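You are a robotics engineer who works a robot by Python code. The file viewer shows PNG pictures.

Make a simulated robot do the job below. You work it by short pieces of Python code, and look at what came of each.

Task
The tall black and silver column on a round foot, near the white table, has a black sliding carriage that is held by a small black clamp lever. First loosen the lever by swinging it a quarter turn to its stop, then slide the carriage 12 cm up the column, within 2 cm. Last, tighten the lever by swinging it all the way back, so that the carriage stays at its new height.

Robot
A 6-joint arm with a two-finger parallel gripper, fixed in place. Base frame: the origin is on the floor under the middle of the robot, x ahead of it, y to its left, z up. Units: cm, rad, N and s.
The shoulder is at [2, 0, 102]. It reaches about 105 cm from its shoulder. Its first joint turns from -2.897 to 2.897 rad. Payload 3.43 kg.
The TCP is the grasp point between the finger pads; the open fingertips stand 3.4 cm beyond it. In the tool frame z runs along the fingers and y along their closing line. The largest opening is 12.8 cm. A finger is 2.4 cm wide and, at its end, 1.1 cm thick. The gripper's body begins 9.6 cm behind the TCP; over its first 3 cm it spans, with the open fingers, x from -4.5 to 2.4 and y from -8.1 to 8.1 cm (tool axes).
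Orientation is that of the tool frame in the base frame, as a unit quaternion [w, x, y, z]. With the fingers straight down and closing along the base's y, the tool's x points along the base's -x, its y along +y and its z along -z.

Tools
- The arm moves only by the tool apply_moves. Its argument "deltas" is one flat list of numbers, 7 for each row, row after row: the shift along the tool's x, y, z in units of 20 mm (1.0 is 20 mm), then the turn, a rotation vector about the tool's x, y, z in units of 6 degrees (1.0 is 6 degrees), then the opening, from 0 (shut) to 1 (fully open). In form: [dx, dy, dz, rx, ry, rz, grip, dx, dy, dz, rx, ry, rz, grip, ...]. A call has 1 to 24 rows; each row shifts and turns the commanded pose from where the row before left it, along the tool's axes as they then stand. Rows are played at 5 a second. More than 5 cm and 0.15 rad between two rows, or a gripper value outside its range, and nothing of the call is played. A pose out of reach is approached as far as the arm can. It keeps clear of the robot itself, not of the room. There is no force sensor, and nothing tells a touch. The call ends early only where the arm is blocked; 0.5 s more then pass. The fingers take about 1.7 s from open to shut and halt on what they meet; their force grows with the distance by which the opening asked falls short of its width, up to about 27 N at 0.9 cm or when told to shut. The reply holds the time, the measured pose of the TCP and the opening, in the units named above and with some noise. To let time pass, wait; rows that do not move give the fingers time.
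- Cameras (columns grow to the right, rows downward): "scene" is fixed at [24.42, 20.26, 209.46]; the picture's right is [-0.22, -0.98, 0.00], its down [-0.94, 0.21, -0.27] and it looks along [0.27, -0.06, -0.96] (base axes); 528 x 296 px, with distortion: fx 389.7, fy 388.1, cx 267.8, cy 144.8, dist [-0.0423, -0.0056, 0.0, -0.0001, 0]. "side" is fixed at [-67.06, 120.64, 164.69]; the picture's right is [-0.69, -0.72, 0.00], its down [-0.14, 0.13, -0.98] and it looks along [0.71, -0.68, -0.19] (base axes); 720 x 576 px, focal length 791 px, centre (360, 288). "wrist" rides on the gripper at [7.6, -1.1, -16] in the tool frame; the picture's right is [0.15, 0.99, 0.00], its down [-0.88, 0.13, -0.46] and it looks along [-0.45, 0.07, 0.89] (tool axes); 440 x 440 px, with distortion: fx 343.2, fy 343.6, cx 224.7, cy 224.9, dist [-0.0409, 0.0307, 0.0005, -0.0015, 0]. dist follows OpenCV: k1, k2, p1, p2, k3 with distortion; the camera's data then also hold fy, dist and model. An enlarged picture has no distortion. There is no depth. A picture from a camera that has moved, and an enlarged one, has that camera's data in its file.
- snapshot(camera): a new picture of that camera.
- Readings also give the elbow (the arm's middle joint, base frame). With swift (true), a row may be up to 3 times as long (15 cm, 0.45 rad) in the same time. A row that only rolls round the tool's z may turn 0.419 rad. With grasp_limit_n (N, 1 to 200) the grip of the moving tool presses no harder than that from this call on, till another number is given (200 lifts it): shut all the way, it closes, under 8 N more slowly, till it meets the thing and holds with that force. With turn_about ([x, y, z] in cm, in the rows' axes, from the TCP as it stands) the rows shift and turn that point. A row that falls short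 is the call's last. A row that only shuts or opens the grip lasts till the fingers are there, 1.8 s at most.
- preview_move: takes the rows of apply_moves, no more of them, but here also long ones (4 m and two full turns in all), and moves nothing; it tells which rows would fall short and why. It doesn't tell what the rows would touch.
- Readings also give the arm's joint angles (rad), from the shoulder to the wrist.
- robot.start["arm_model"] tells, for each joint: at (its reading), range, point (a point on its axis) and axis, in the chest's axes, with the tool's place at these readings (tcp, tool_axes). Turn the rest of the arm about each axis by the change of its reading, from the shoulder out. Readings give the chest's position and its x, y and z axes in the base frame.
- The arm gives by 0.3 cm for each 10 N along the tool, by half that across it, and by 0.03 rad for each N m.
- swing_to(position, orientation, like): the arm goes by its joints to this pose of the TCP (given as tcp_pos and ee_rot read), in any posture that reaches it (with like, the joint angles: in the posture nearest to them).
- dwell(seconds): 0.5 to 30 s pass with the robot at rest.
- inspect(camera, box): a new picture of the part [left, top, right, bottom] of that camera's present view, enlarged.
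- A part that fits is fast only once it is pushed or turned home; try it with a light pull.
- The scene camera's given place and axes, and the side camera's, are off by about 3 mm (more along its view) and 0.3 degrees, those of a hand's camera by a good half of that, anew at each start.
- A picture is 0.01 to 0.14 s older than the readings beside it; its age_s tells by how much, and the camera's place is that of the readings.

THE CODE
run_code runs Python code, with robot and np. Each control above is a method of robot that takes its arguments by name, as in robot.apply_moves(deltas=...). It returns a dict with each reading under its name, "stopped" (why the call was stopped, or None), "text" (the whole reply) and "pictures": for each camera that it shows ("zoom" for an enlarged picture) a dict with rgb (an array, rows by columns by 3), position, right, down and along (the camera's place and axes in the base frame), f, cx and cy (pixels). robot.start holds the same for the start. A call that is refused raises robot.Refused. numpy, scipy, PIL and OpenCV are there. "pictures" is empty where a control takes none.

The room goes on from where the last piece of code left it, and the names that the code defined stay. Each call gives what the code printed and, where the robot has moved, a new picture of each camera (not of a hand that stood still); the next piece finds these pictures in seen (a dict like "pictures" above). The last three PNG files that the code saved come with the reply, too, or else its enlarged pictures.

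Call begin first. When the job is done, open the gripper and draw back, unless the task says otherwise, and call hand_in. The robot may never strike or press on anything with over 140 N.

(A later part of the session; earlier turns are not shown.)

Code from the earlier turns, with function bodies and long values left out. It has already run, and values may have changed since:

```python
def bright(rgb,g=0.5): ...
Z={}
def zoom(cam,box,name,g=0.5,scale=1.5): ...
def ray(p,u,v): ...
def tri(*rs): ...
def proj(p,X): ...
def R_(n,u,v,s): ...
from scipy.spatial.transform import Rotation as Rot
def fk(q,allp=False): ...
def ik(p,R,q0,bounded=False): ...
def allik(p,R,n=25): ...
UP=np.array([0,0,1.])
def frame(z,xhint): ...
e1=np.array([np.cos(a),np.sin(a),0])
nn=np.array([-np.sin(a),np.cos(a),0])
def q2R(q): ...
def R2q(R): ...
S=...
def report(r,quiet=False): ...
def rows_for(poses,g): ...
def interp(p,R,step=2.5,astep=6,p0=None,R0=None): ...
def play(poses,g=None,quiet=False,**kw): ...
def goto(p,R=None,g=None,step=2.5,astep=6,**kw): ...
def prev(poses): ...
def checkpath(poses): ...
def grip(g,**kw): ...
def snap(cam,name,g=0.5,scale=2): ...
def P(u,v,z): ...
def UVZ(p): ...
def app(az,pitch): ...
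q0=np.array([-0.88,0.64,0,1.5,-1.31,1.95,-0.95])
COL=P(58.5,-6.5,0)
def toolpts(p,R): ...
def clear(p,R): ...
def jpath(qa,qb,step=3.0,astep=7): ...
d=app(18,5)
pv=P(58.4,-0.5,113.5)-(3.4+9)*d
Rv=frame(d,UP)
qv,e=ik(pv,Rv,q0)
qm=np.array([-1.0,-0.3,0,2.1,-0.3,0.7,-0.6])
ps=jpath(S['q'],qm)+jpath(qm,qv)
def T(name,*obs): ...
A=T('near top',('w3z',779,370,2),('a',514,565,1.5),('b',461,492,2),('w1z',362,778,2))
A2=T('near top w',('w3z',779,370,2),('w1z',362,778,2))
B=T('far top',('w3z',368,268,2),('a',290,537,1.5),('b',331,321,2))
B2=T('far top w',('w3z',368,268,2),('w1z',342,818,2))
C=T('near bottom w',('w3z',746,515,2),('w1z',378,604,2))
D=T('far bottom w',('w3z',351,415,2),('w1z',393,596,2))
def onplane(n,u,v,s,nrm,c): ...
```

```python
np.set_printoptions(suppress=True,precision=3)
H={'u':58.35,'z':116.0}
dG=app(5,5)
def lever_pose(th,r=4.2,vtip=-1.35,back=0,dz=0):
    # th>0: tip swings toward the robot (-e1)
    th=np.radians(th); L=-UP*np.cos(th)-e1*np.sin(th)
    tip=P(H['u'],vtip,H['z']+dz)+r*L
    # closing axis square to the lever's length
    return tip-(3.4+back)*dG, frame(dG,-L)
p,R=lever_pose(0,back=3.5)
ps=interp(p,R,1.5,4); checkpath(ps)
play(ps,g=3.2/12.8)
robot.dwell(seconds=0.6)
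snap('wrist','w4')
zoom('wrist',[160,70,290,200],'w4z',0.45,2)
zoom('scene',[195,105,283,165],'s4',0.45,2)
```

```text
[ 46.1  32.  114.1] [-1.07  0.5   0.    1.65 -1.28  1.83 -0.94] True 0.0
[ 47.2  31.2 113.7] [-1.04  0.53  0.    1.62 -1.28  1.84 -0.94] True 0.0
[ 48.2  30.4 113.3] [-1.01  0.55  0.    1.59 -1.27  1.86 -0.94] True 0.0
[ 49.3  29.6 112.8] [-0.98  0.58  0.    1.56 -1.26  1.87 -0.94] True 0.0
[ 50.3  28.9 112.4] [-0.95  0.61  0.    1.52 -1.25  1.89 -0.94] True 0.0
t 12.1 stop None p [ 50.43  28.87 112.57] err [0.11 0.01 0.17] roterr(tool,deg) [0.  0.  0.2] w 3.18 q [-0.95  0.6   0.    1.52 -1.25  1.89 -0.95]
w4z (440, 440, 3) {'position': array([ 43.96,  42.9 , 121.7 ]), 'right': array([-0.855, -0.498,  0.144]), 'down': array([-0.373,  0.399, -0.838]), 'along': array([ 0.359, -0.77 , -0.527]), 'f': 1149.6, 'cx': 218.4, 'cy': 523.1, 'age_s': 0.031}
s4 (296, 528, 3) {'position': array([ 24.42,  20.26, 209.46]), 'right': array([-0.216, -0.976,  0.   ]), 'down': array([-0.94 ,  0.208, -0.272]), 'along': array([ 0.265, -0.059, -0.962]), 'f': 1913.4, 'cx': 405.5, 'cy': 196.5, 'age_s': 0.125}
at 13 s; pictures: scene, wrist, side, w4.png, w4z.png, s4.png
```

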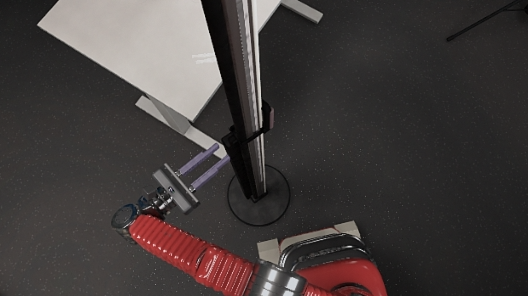

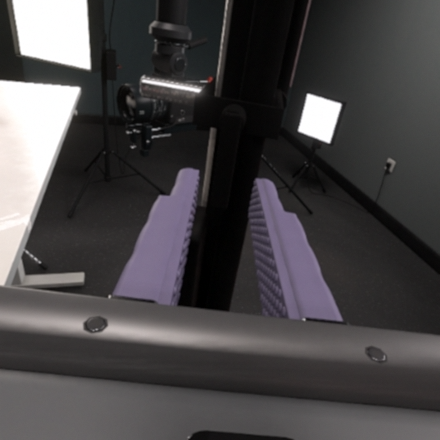

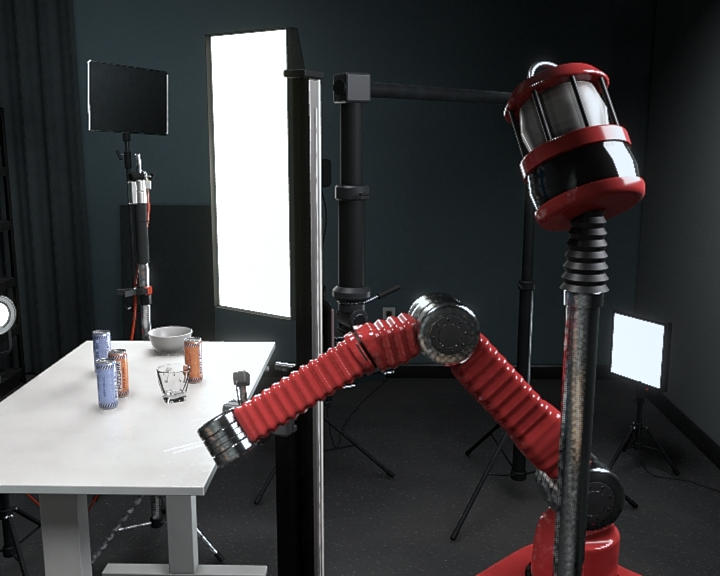

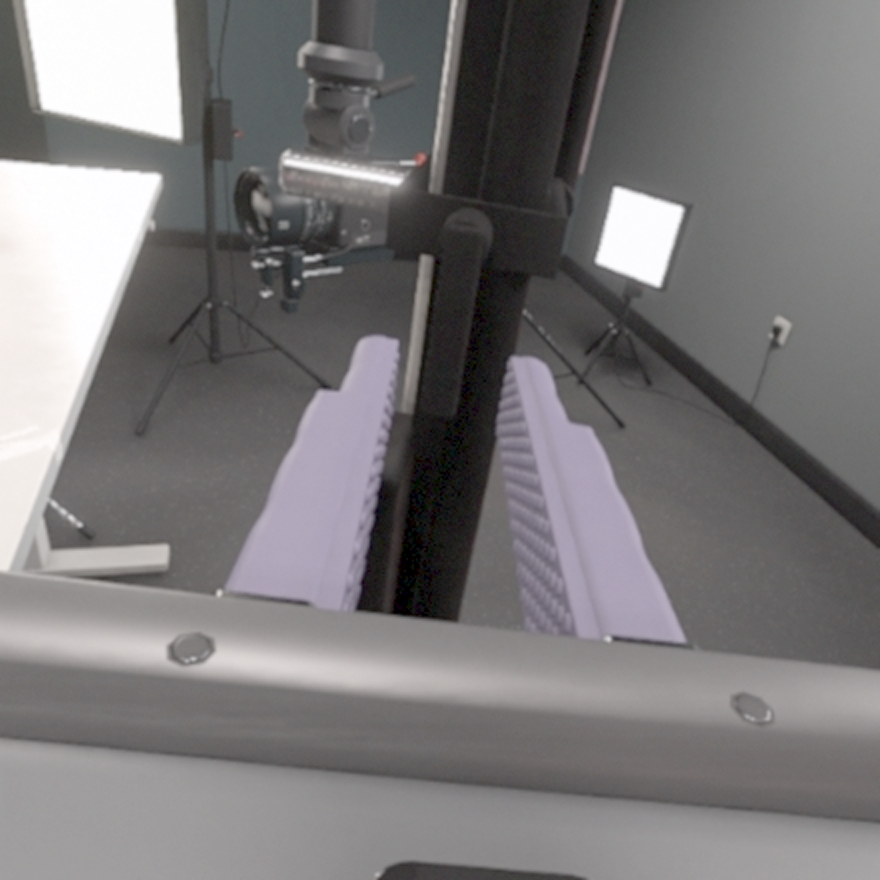

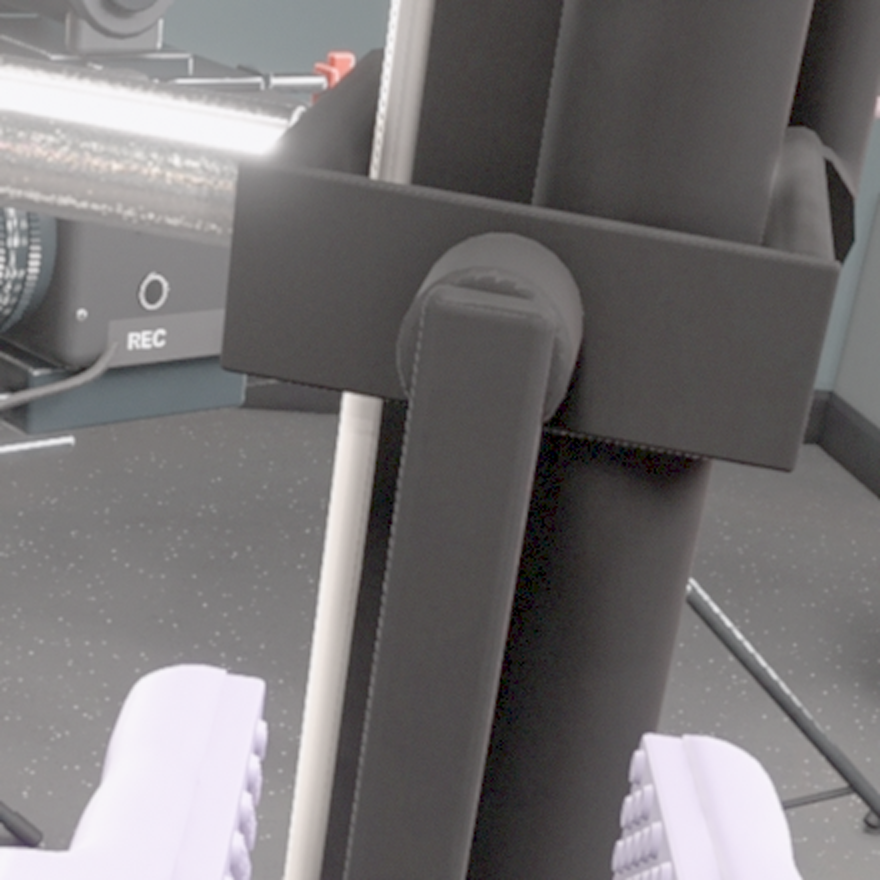

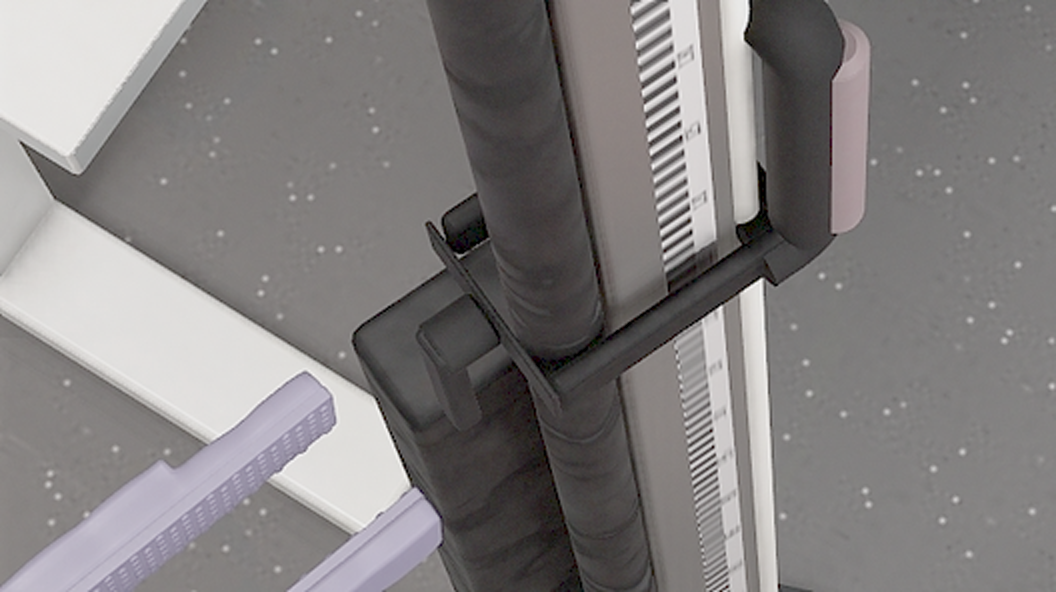

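```python
def tool2w(l): return S['mp']+np.atleast_2d(l)@S['mR'].T
print('tips pred',proj(Z['w4z'],tool2w([[1.2,1.59,3.4],[1.2,-1.59,3.4]]))*2+.5,'seen (266,680),(645,735)')
print('tips pred scene',proj(Z['s4'],tool2w([[1.2,1.59,3.4],[1.2,-1.59,3.4]]))*2+.5)
for nm,uv in [('TL',(428,300)),('TR',(553,316)),('L',(345,878)),('R',(466,878)),('hubL',(399,345)),('hubR',(566,368))]:
    print(nm,UVZ(onplane('w4z',*uv,2,nn,-0.15)))
T('near top',('w4z',838,265,2),('w1z',362,778,2))
T('far top',('w4z',239,165,2),('w1z',342,818,2))
T('near bot',('w4z',793,470,2),('w1z',378,604,2))
T('far bot',('w4z',222,367,2),('w1z',393,596,2))
T('near top',('w4z',838,265,2),('w3z',779,370,2),('w1z',362,778,2))
```

```text
tips pred [[648.359 737.114]
 [294.67  686.386]] seen (266,680),(645,735)
tips pred scene [[411.029 484.003]
 [332.112 395.878]]
TL [ 59.2   -0.15 116.41]
TR [ 58.07  -0.15 116.46]
L [ 59.22  -0.15 110.47]
R [ 57.98  -0.15 110.71]
hubL [ 59.41  -0.15 115.97]
hubR [ 57.87  -0.15 116.02]
near top [ 51.35  21.14 116.96] [ 55.5   -1.96 116.96] [0.03, 0.03]
far top [ 56.64  23.52 116.93] [ 61.3   -1.98 116.93] [0.04, 0.04]
near bot [ 51.36  21.1  115.02] [ 55.49  -2.   115.02] [0.1, 0.1]
far bot [ 56.48  23.63 114.54] [ 61.2   -1.81 114.54] [0.44, 0.44]
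near top [ 51.3   21.11 116.92] [ 55.44  -1.97 116.92] [0.05, 0.11, 0.08]
at 13 s; pictures: none, as the robot has not moved
```

```python
H={'u':58.47,'z':115.97}
bias=np.array([0.10,0.03,0.15])
def LP(*a,**k):
    p,R=lever_pose(*a,**k); return p-bias,R
goto(*LP(0),step=0.8)
print(UVZ(tool2w([0,0,3.4])[0]))
zoom('wrist',[160,70,290,200],'w5z',0.45,2)
zoom('scene',[195,105,283,165],'s5',0.45,2)
```

```text
t 14.1 stop None p [ 52.17  25.9  112.19] err [0.13 0.05 0.27] roterr(tool,deg) [-0.  -0.1  0.1] w 3.2 q [-0.9   0.58  0.    1.57 -1.28  1.84 -0.93]
[ 58.5   -1.34 111.89]
w5z (440, 440, 3) {'position': array([ 45.54,  39.95, 121.18]), 'right': array([-0.855, -0.498,  0.143]), 'down': array([-0.373,  0.399, -0.838]), 'along': array([ 0.36 , -0.77 , -0.527]), 'f': 1149.6, 'cx': 218.4, 'cy': 523.1, 'age_s': 0.035}
s5 (296, 528, 3) {'position': array([ 24.42,  20.26, 209.46]), 'right': array([-0.216, -0.976,  0.   ]), 'down': array([-0.94 ,  0.208, -0.272]), 'along': array([ 0.265, -0.059, -0.962]), 'f': 1913.4, 'cx': 405.5, 'cy': 196.5, 'age_s': 0.063}
at 14 s; pictures: scene, wrist, side, w5z.png, s5.png
```

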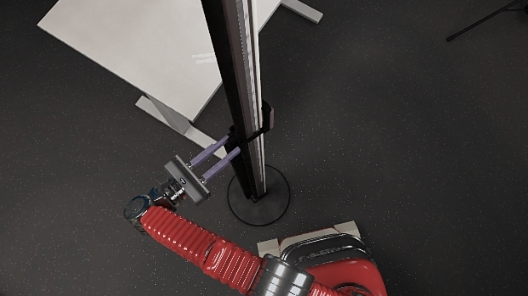

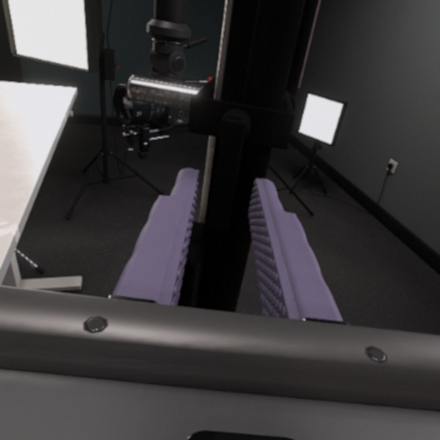

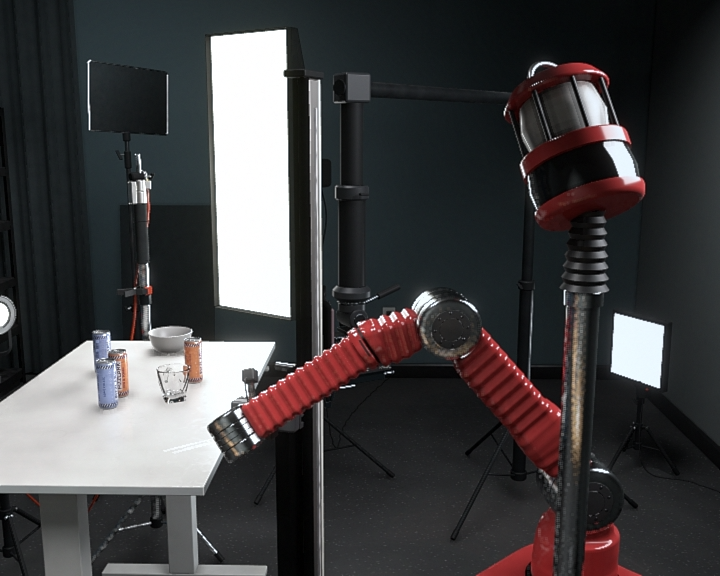

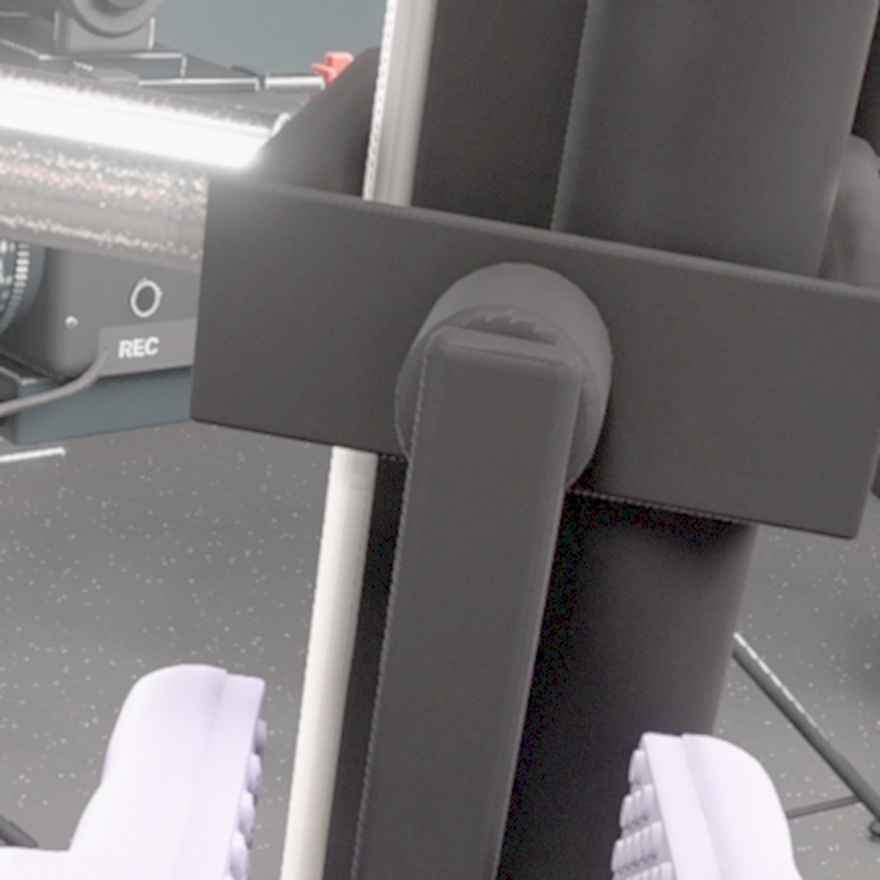

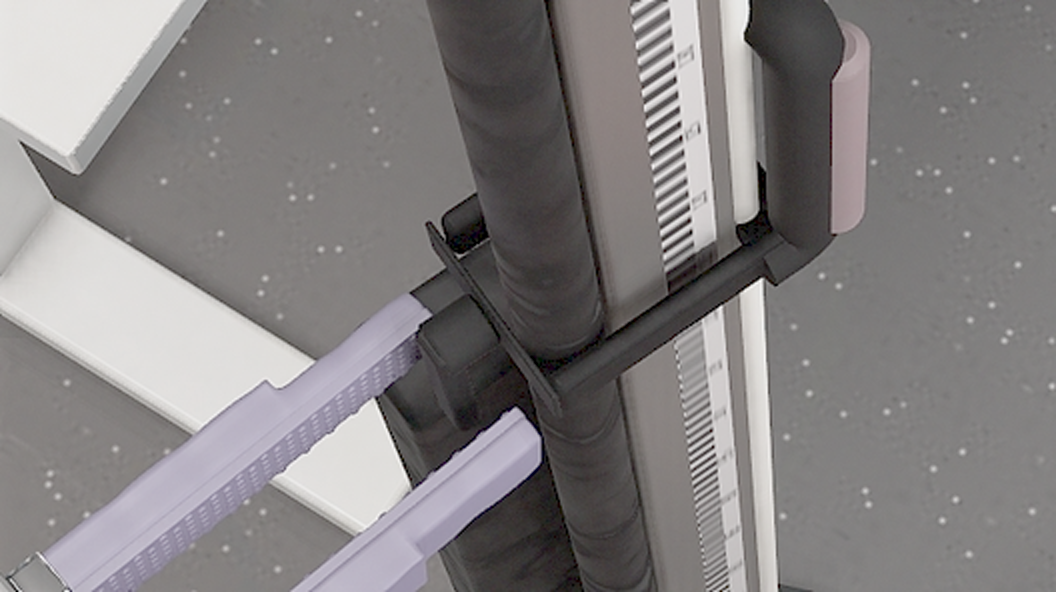

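```python
bias=np.array([0.10,0.03,0.2])
grip(0.0,grasp_limit_n=12)
report(robot.dwell(seconds=0.6))
zoom('wrist',[160,70,290,200],'w6z',0.45,2)
play([LP(t) for t in (1,2,3,4,5)])
zoom('wrist',[160,70,290,200],'w7z',0.45,2)
zoom('scene',[195,105,283,165],'s7',0.45,2)
```

```text
t 16.2 stop None p [ 52.17  25.89 111.94] err [0.13 0.04 0.02] roterr(tool,deg) [ 0.1 -0.2 -0. ] w 1.27 q [-0.9   0.58  0.    1.57 -1.28  1.84 -0.93]
t 16.8 stop None p [ 52.17  25.89 111.94] err [0.13 0.04 0.02] roterr(tool,deg) [ 0.1 -0.2 -0. ] w 1.27 q [-0.9   0.58  0.    1.57 -1.28  1.84 -0.93]
w6z (440, 440, 3) {'position': array([ 45.71,  39.86, 121.06]), 'right': array([-0.855, -0.498,  0.146]), 'down': array([-0.375,  0.4  , -0.836]), 'along': array([ 0.358, -0.77 , -0.528]), 'f': 1149.6, 'cx': 218.4, 'cy': 523.1, 'age_s': 0.044}
t 18.3 stop None p [ 52.14  25.87 111.98] err [0.43 0.18 0.1 ] roterr(tool,deg) [0.6 0.1 0.6] w 1.48 q [-0.9   0.57  0.    1.58 -1.28  1.83 -1.  ]
w7z (440, 440, 3) {'position': array([ 45.96,  40.13, 120.83]), 'right': array([-0.835, -0.504,  0.221]), 'down': array([-0.436,  0.359, -0.825]), 'along': array([ 0.337, -0.785, -0.519]), 'f': 1149.6, 'cx': 218.4, 'cy': 523.1, 'age_s': 0.032}
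s7 (296, 528, 3) {'position': array([ 24.42,  20.26, 209.46]), 'right': array([-0.216, -0.976,  0.   ]), 'down': array([-0.94 ,  0.208, -0.272]), 'along': array([ 0.265, -0.059, -0.962]), 'f': 1913.4, 'cx': 405.5, 'cy': 196.5, 'age_s': 0.126}
at 18 s; pictures: scene, wrist, side, w6z.png, w7z.png, s7.png
```

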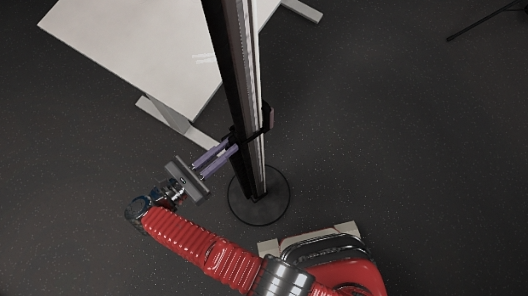

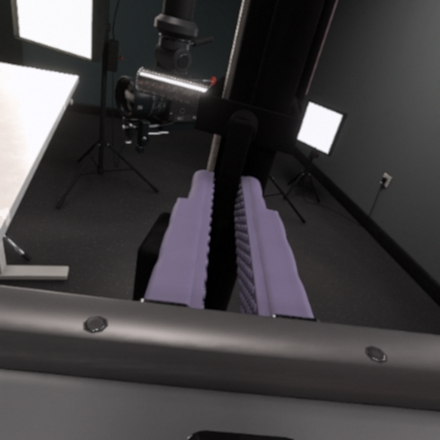

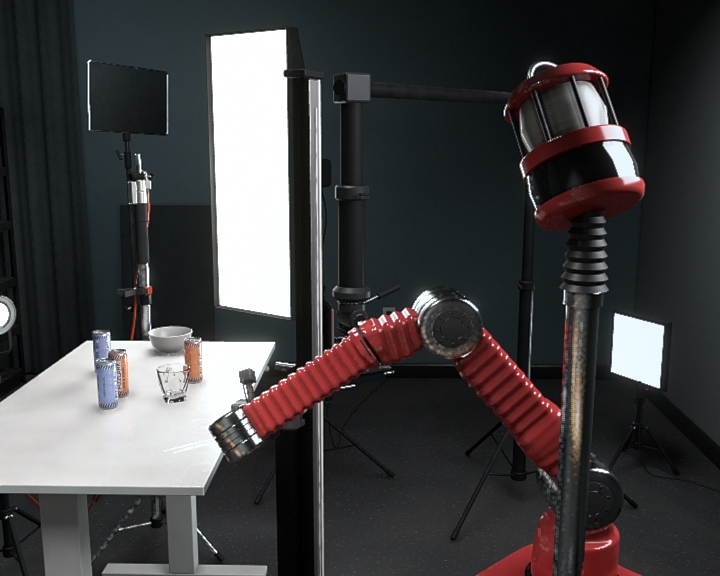

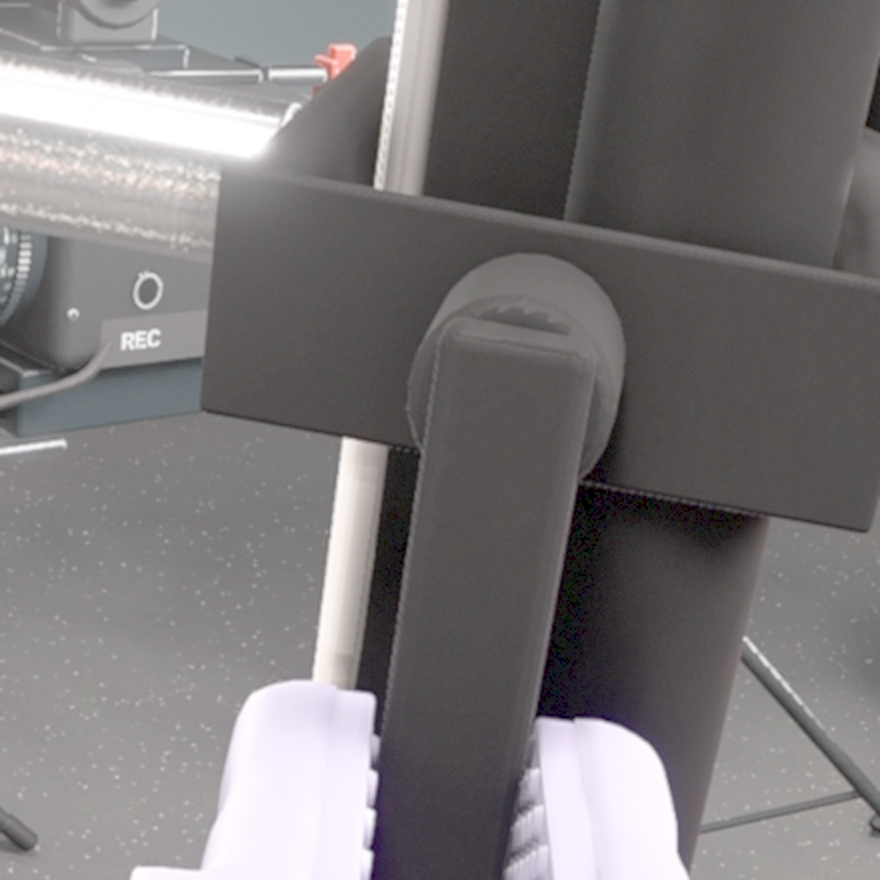

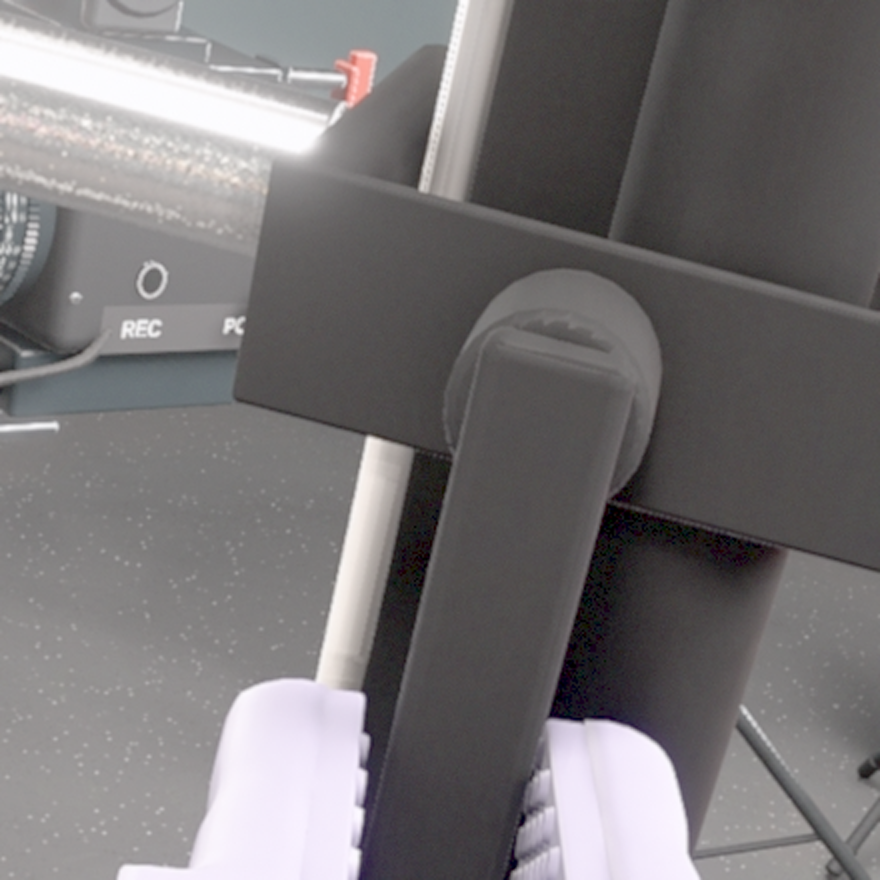

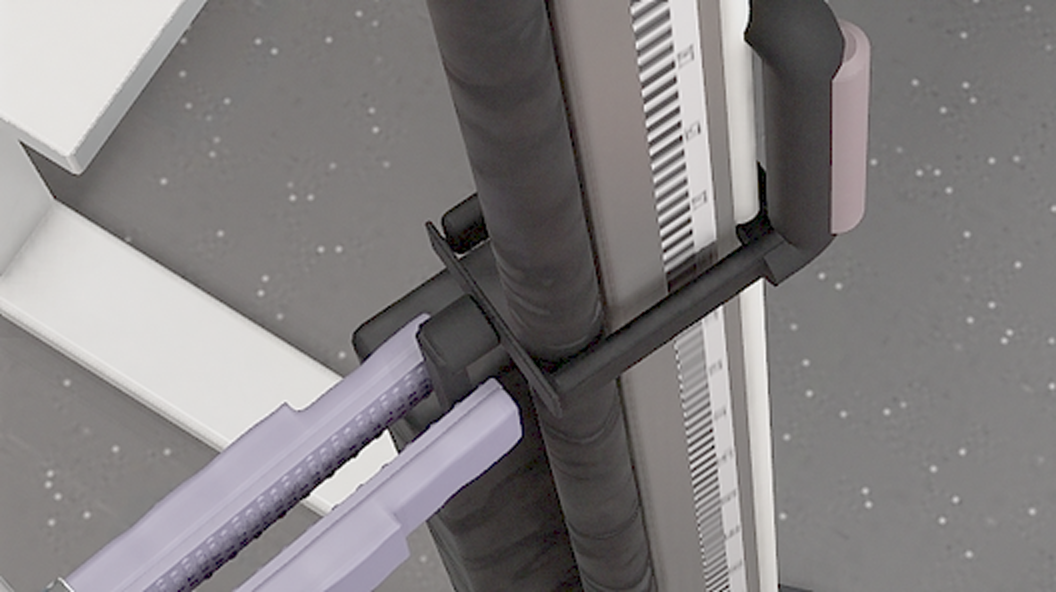

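```python
bias=np.array([0.10,0.03,0.1])
play([LP(t) for t in (3,1,0)])
play([LP(-t) for t in (1,2,3,4,5)])
zoom('wrist',[160,70,290,200],'w8z',0.45,2)
zoom('scene',[195,105,283,165],'s8',0.45,2)
```

```text
t 19.4 stop None p [ 52.2   25.89 111.99] err [0.16 0.04 0.02] roterr(tool,deg) [-0.4 -0.1  0.1] w 1.24 q [-0.9   0.58  0.    1.57 -1.27  1.84 -0.93]
t 20.9 stop None p [ 52.5   26.08 112.02] err [0.12 0.08 0.04] roterr(tool,deg) [ 0.  -0.  -0.2] w 1.23 q [-0.9   0.59  0.    1.56 -1.28  1.84 -0.86]
w8z (440, 440, 3) {'position': array([ 45.47,  39.8 , 121.05]), 'right': array([-0.867, -0.494,  0.064]), 'down': array([-0.31 ,  0.434, -0.846]), 'along': array([ 0.39 , -0.753, -0.53 ]), 'f': 1149.6, 'cx': 218.4, 'cy': 523.1, 'age_s': 0.04}
s8 (296, 528, 3) {'position': array([ 24.42,  20.26, 209.46]), 'right': array([-0.216, -0.976,  0.   ]), 'down': array([-0.94 ,  0.208, -0.272]), 'along': array([ 0.265, -0.059, -0.962]), 'f': 1913.4, 'cx': 405.5, 'cy': 196.5, 'age_s': 0.068}
at 21 s; pictures: scene, wrist, side, w8z.png, s8.png
```

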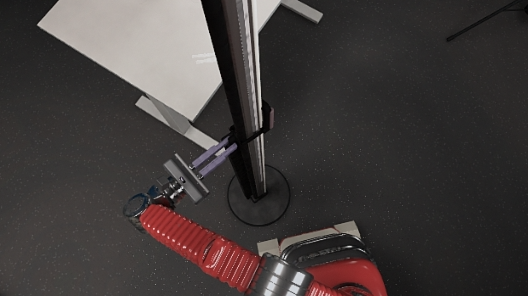

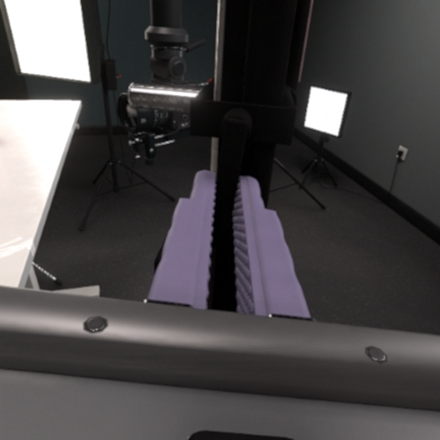

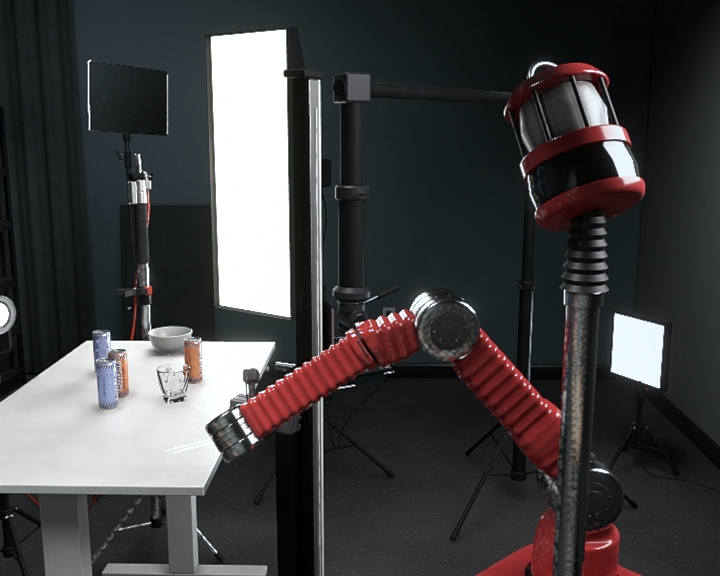

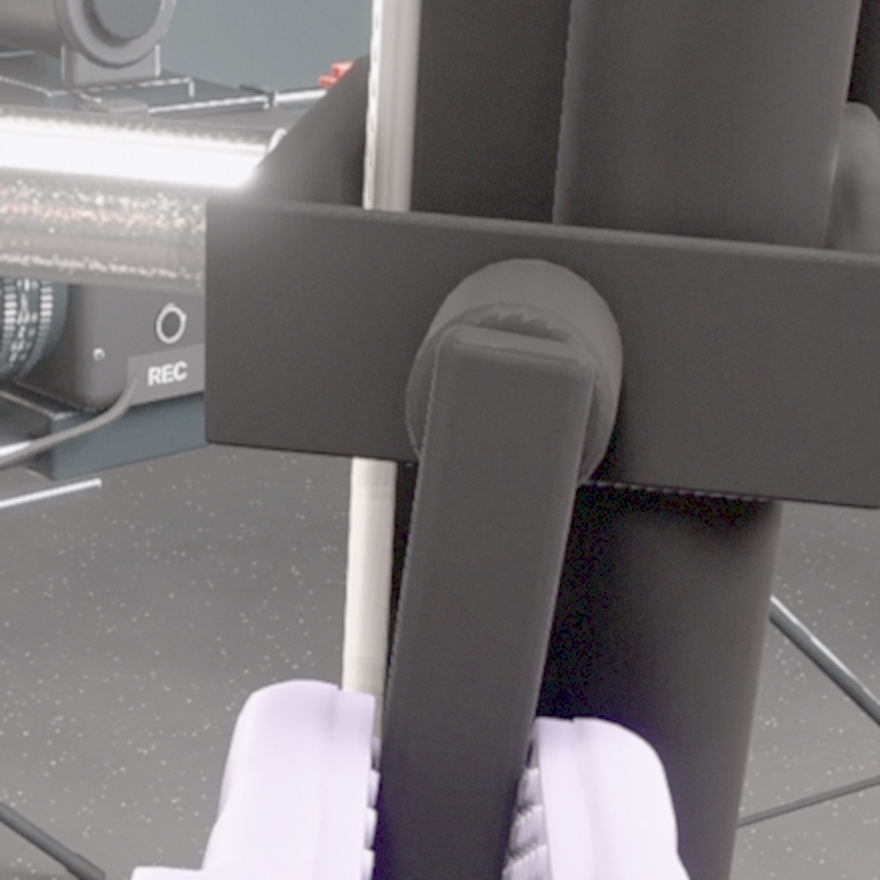

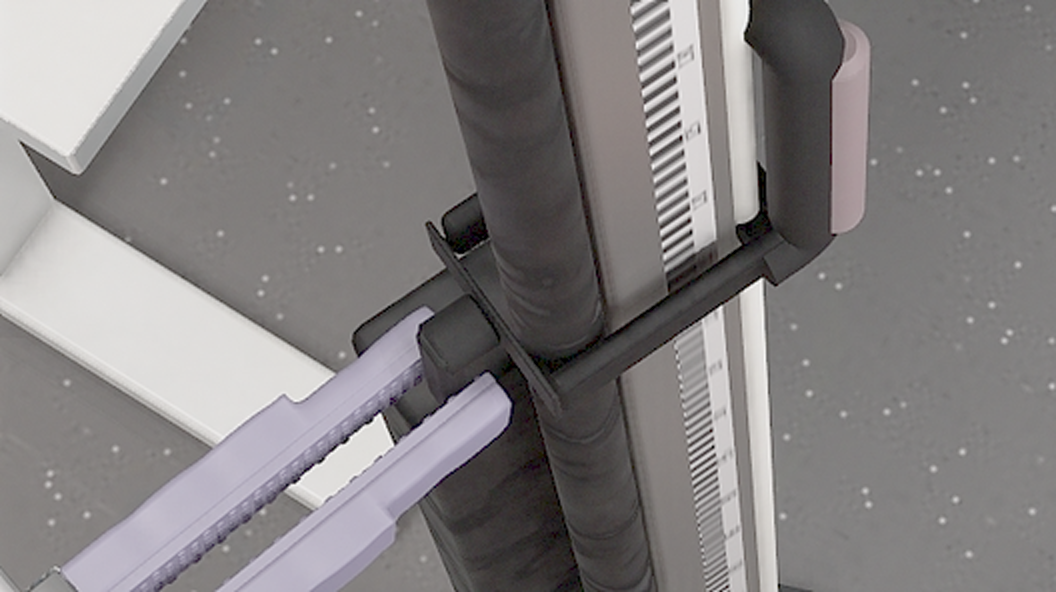

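```python
ps=[LP(-t) for t in np.arange(8,46,3.1)]
play(ps)
zoom('wrist',[160,70,290,200],'w9z',0.45,2)
if S['w']<1.4:
    play([LP(-t) for t in np.linspace(48,80,12)])
zoom('wrist',[160,70,290,200],'w10z',0.45,2)
zoom('scene',[195,105,283,165],'s10',0.45,2)
```

```text
t 24.1 stop None p [ 54.8   27.1  113.36] err [0.04 0.02 0.15] roterr(tool,deg) [-0.8  0.1  0.3] w 1.19 q [-0.88  0.63  0.    1.45 -1.3   1.85 -0.21]
w9z (440, 440, 3) {'position': array([ 43.4 ,  38.31, 120.97]), 'right': array([-0.726, -0.334, -0.601]), 'down': array([ 0.22 ,  0.715, -0.663]), 'along': array([ 0.652, -0.614, -0.446]), 'f': 1149.6, 'cx': 218.4, 'cy': 523.1, 'age_s': 0.05}
t 27.0 stop None p [ 55.81  27.4  115.44] err [ 0.   -0.15  0.  ] roterr(tool,deg) [-0.2  0.2  0.3] w 1.27 q [-0.87  0.63  0.    1.4  -1.32  1.85  0.34]
w10z (440, 440, 3) {'position': array([ 41.88,  37.68, 119.12]), 'right': array([-0.307, -0.074, -0.949]), 'down': array([ 0.509,  0.83 , -0.23 ]), 'along': array([ 0.804, -0.553, -0.217]), 'f': 1149.6, 'cx': 218.4, 'cy': 523.1, 'age_s': 0.043}
s10 (296, 528, 3) {'position': array([ 24.42,  20.26, 209.46]), 'right': array([-0.216, -0.976,  0.   ]), 'down': array([-0.94 ,  0.208, -0.272]), 'along': array([ 0.265, -0.059, -0.962]), 'f': 1913.4, 'cx': 405.5, 'cy': 196.5, 'age_s': 0.07}
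at 27 s; pictures: scene, wrist, side, w9z.png, w10z.png, s10.png
```

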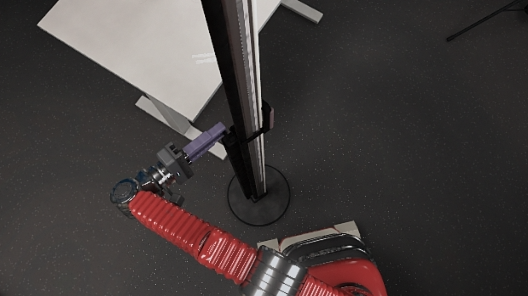

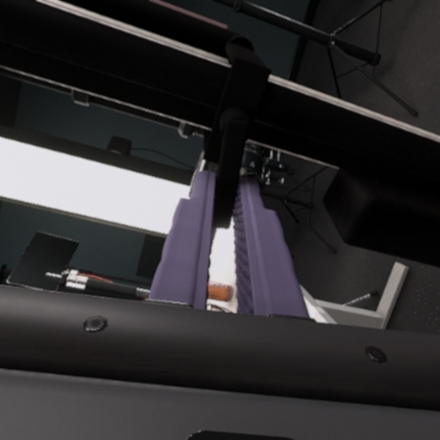

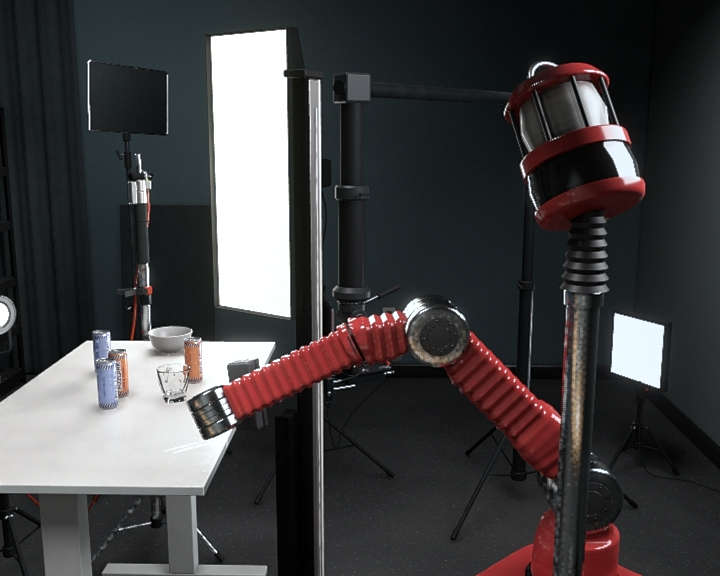

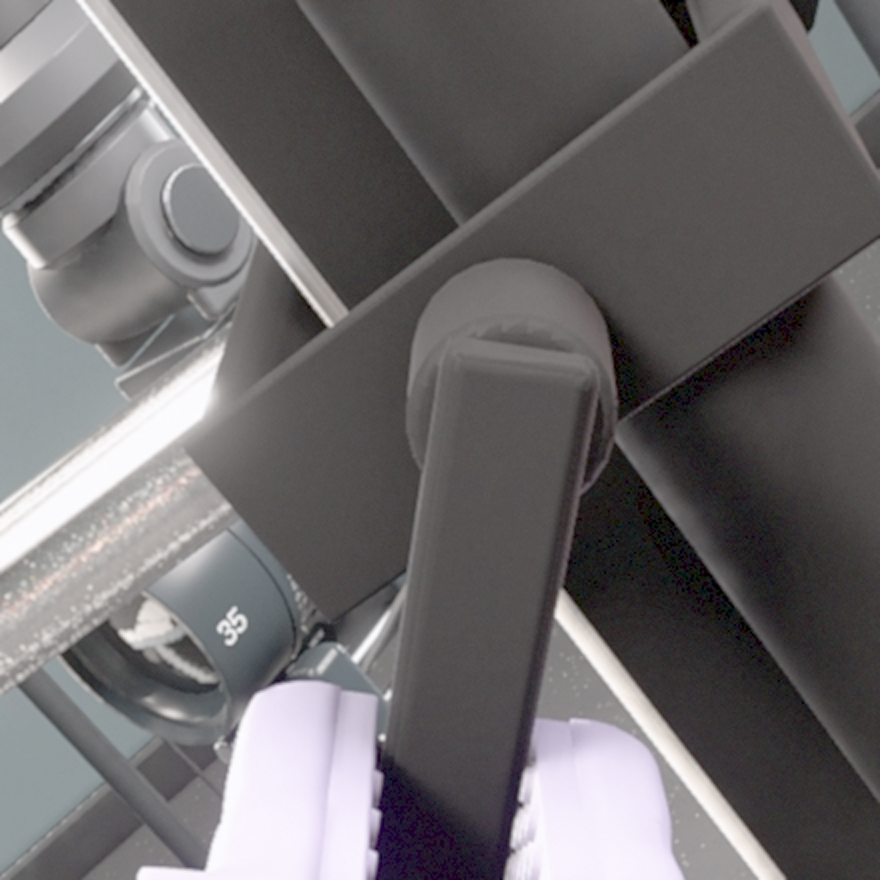

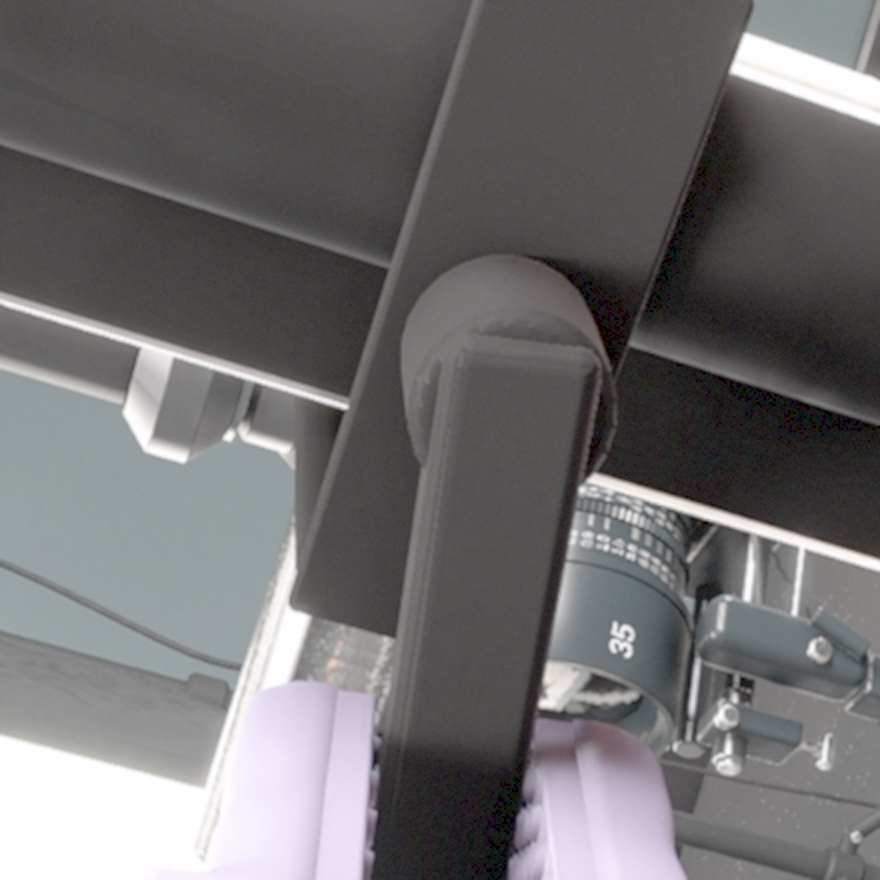

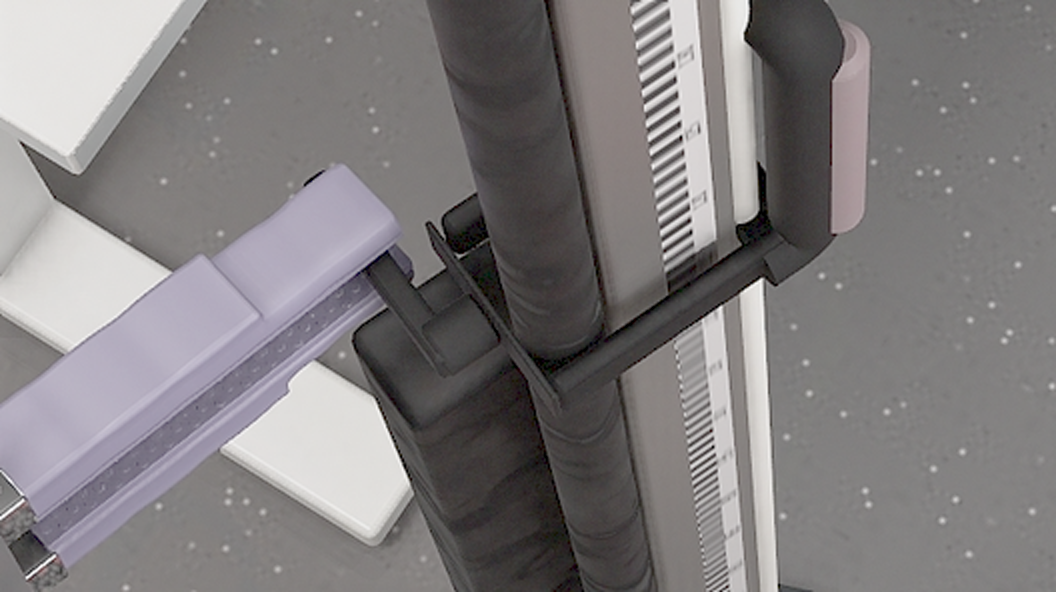

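```python
play([LP(-t) for t in (82,84,86,88,90)])
zoom('wrist',[160,70,290,200],'w11z',0.45,2)
play([LP(-t) for t in (91,92,93)])
zoom('wrist',[160,70,290,200],'w12z',0.45,2)
zoom('scene',[195,105,283,165],'s12',0.45,2)
```

```text
t 28.3 stop None p [ 56.01  27.54 116.18] err [ 0.14 -0.04  0.01] roterr(tool,deg) [-0.3  0.7  0.1] w 1.28 q [-0.87  0.63  0.    1.37 -1.32  1.86  0.5 ]
w11z (440, 440, 3) {'position': array([ 41.65,  37.86, 118.65]), 'right': array([-0.164,  0.015, -0.986]), 'down': array([ 0.549,  0.832, -0.078]), 'along': array([ 0.82 , -0.554, -0.145]), 'f': 1149.6, 'cx': 218.4, 'cy': 523.1, 'age_s': 0.031}
t 29.2 stop None p [ 56.    27.54 116.18] err [ 0.14 -0.04 -0.21] roterr(tool,deg) [-0.2  0.4 -1. ] w 1.33 q [-0.87  0.63  0.    1.38 -1.33  1.86  0.53]
w12z (440, 440, 3) {'position': array([ 41.64,  37.77, 118.41]), 'right': array([-0.137,  0.03 , -0.99 ]), 'down': array([ 0.549,  0.834, -0.051]), 'along': array([ 0.824, -0.551, -0.131]), 'f': 1149.6, 'cx': 218.4, 'cy': 523.1, 'age_s': 0.05}
s12 (296, 528, 3) {'position': array([ 24.42,  20.26, 209.46]), 'right': array([-0.216, -0.976,  0.   ]), 'down': array([-0.94 ,  0.208, -0.272]), 'along': array([ 0.265, -0.059, -0.962]), 'f': 1913.4, 'cx': 405.5, 'cy': 196.5, 'age_s': 0.077}
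at 29 s; pictures: scene, wrist, side, w11z.png, w12z.png, s12.png
```

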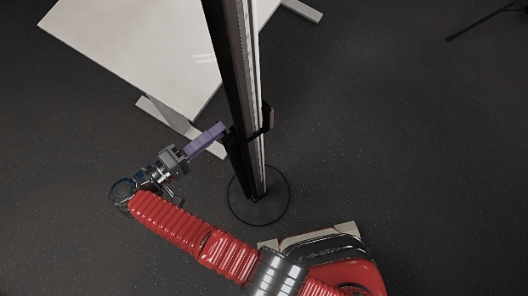

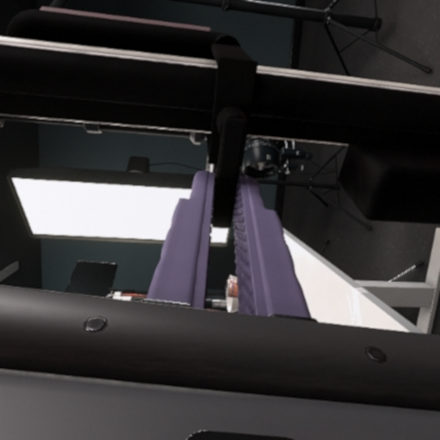

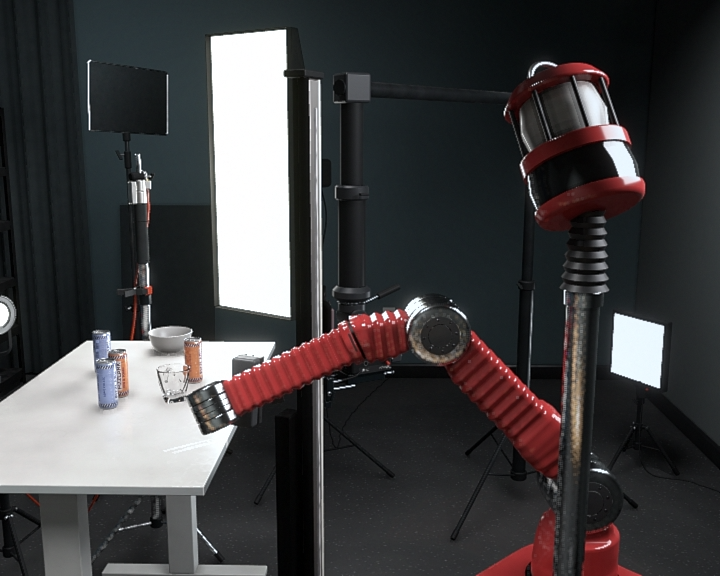

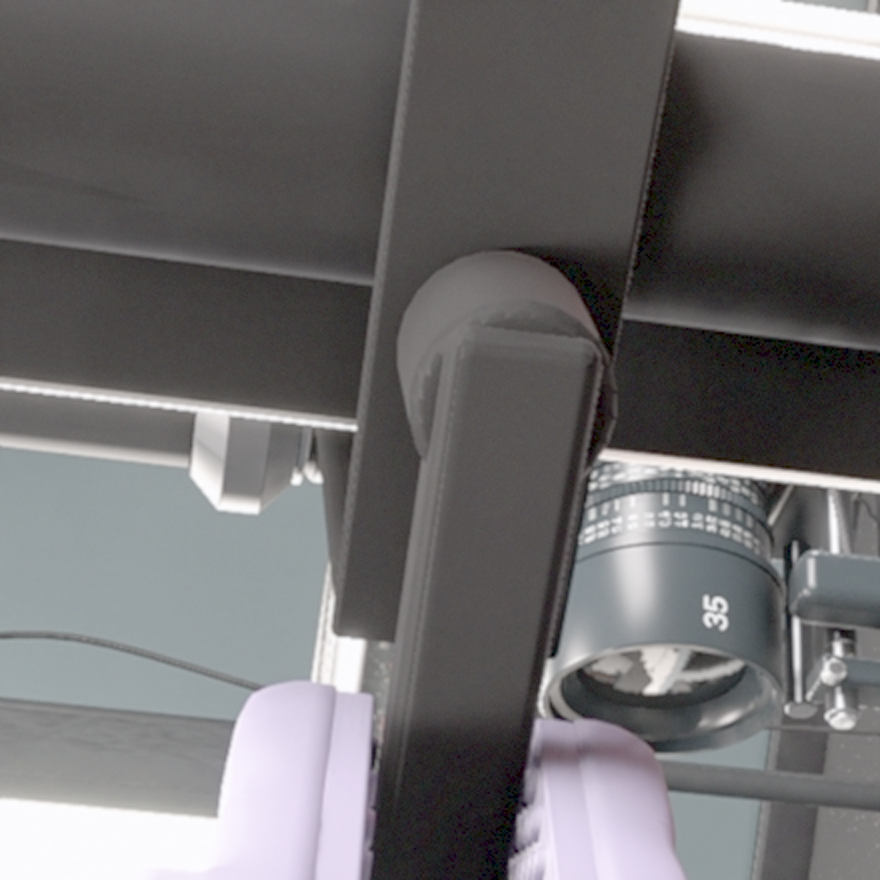

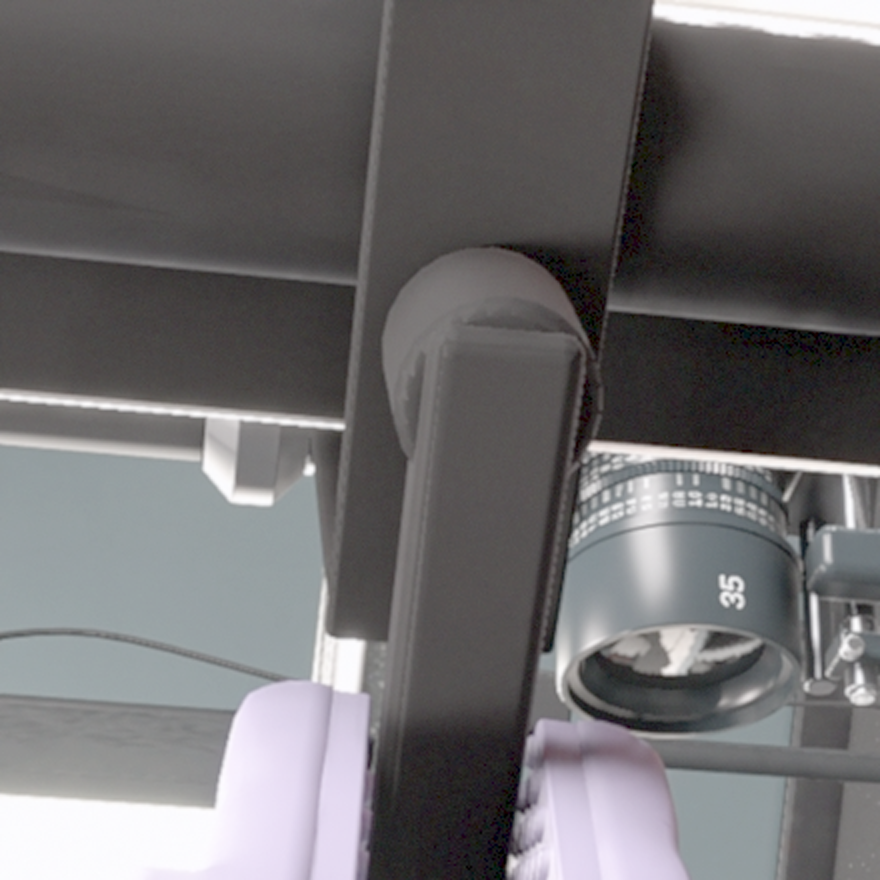

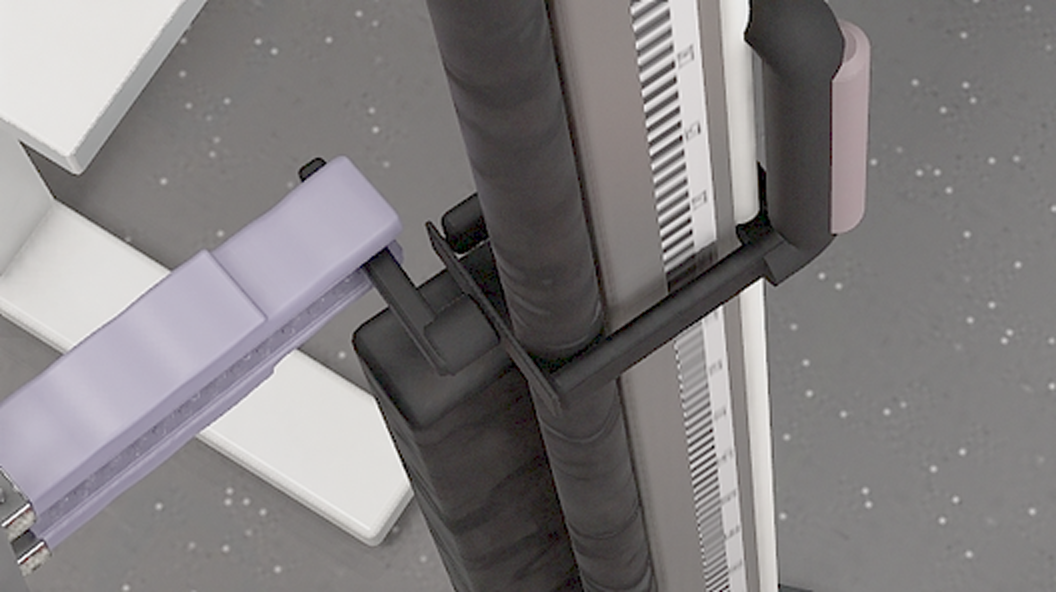

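```python
play([LP(-t) for t in (92,91,90.3)])
grip(2.6/12.8)
zoom('wrist',[160,70,290,200],'w13z',0.45,2)
report(robot.dwell(seconds=5))
zoom('wrist',[160,70,290,200],'w14z',0.45,2)
zoom('scene',[195,105,283,165],'s14',0.45,2)
```

```text
t 29.9 stop None p [ 56.02  27.56 116.18] err [ 0.15 -0.02 -0.01] roterr(tool,deg) [-0.2  0.4 -0.1] w 1.26 q [-0.87  0.63  0.    1.38 -1.33  1.86  0.5 ]
t 30.7 stop None p [ 56.12  27.62 116.39] err [0.25 0.04 0.2 ] roterr(tool,deg) [-0.2 -0.  -0. ] w 2.65 q [-0.87  0.62  0.    1.38 -1.33  1.85  0.49]
w13z (440, 440, 3) {'position': array([ 41.78,  37.85, 118.86]), 'right': array([-0.164,  0.013, -0.987]), 'down': array([ 0.54 ,  0.838, -0.079]), 'along': array([ 0.826, -0.546, -0.144]), 'f': 1149.6, 'cx': 218.4, 'cy': 523.1, 'age_s': 0.038}
t 35.7 stop None p [ 56.11  27.63 116.39] err [0.24 0.05 0.2 ] roterr(tool,deg) [-0.2 -0.1 -0.2] w 2.65 q [-0.87  0.62  0.    1.38 -1.33  1.85  0.49]
w14z (440, 440, 3) {'position': array([ 41.76,  37.85, 118.85]), 'right': array([-0.164,  0.012, -0.987]), 'down': array([ 0.54 ,  0.838, -0.079]), 'along': array([ 0.826, -0.545, -0.144]), 'f': 1149.6, 'cx': 218.4, 'cy': 523.1, 'age_s': 0.054}
s14 (296, 528, 3) {'position': array([ 24.42,  20.26, 209.46]), 'right': array([-0.216, -0.976,  0.   ]), 'down': array([-0.94 ,  0.208, -0.272]), 'along': array([ 0.265, -0.059, -0.962]), 'f': 1913.4, 'cx': 405.5, 'cy': 196.5, 'age_s': 0.115}
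at 36 s; pictures: scene, wrist, side, w13z.png, w14z.png, s14.png
```

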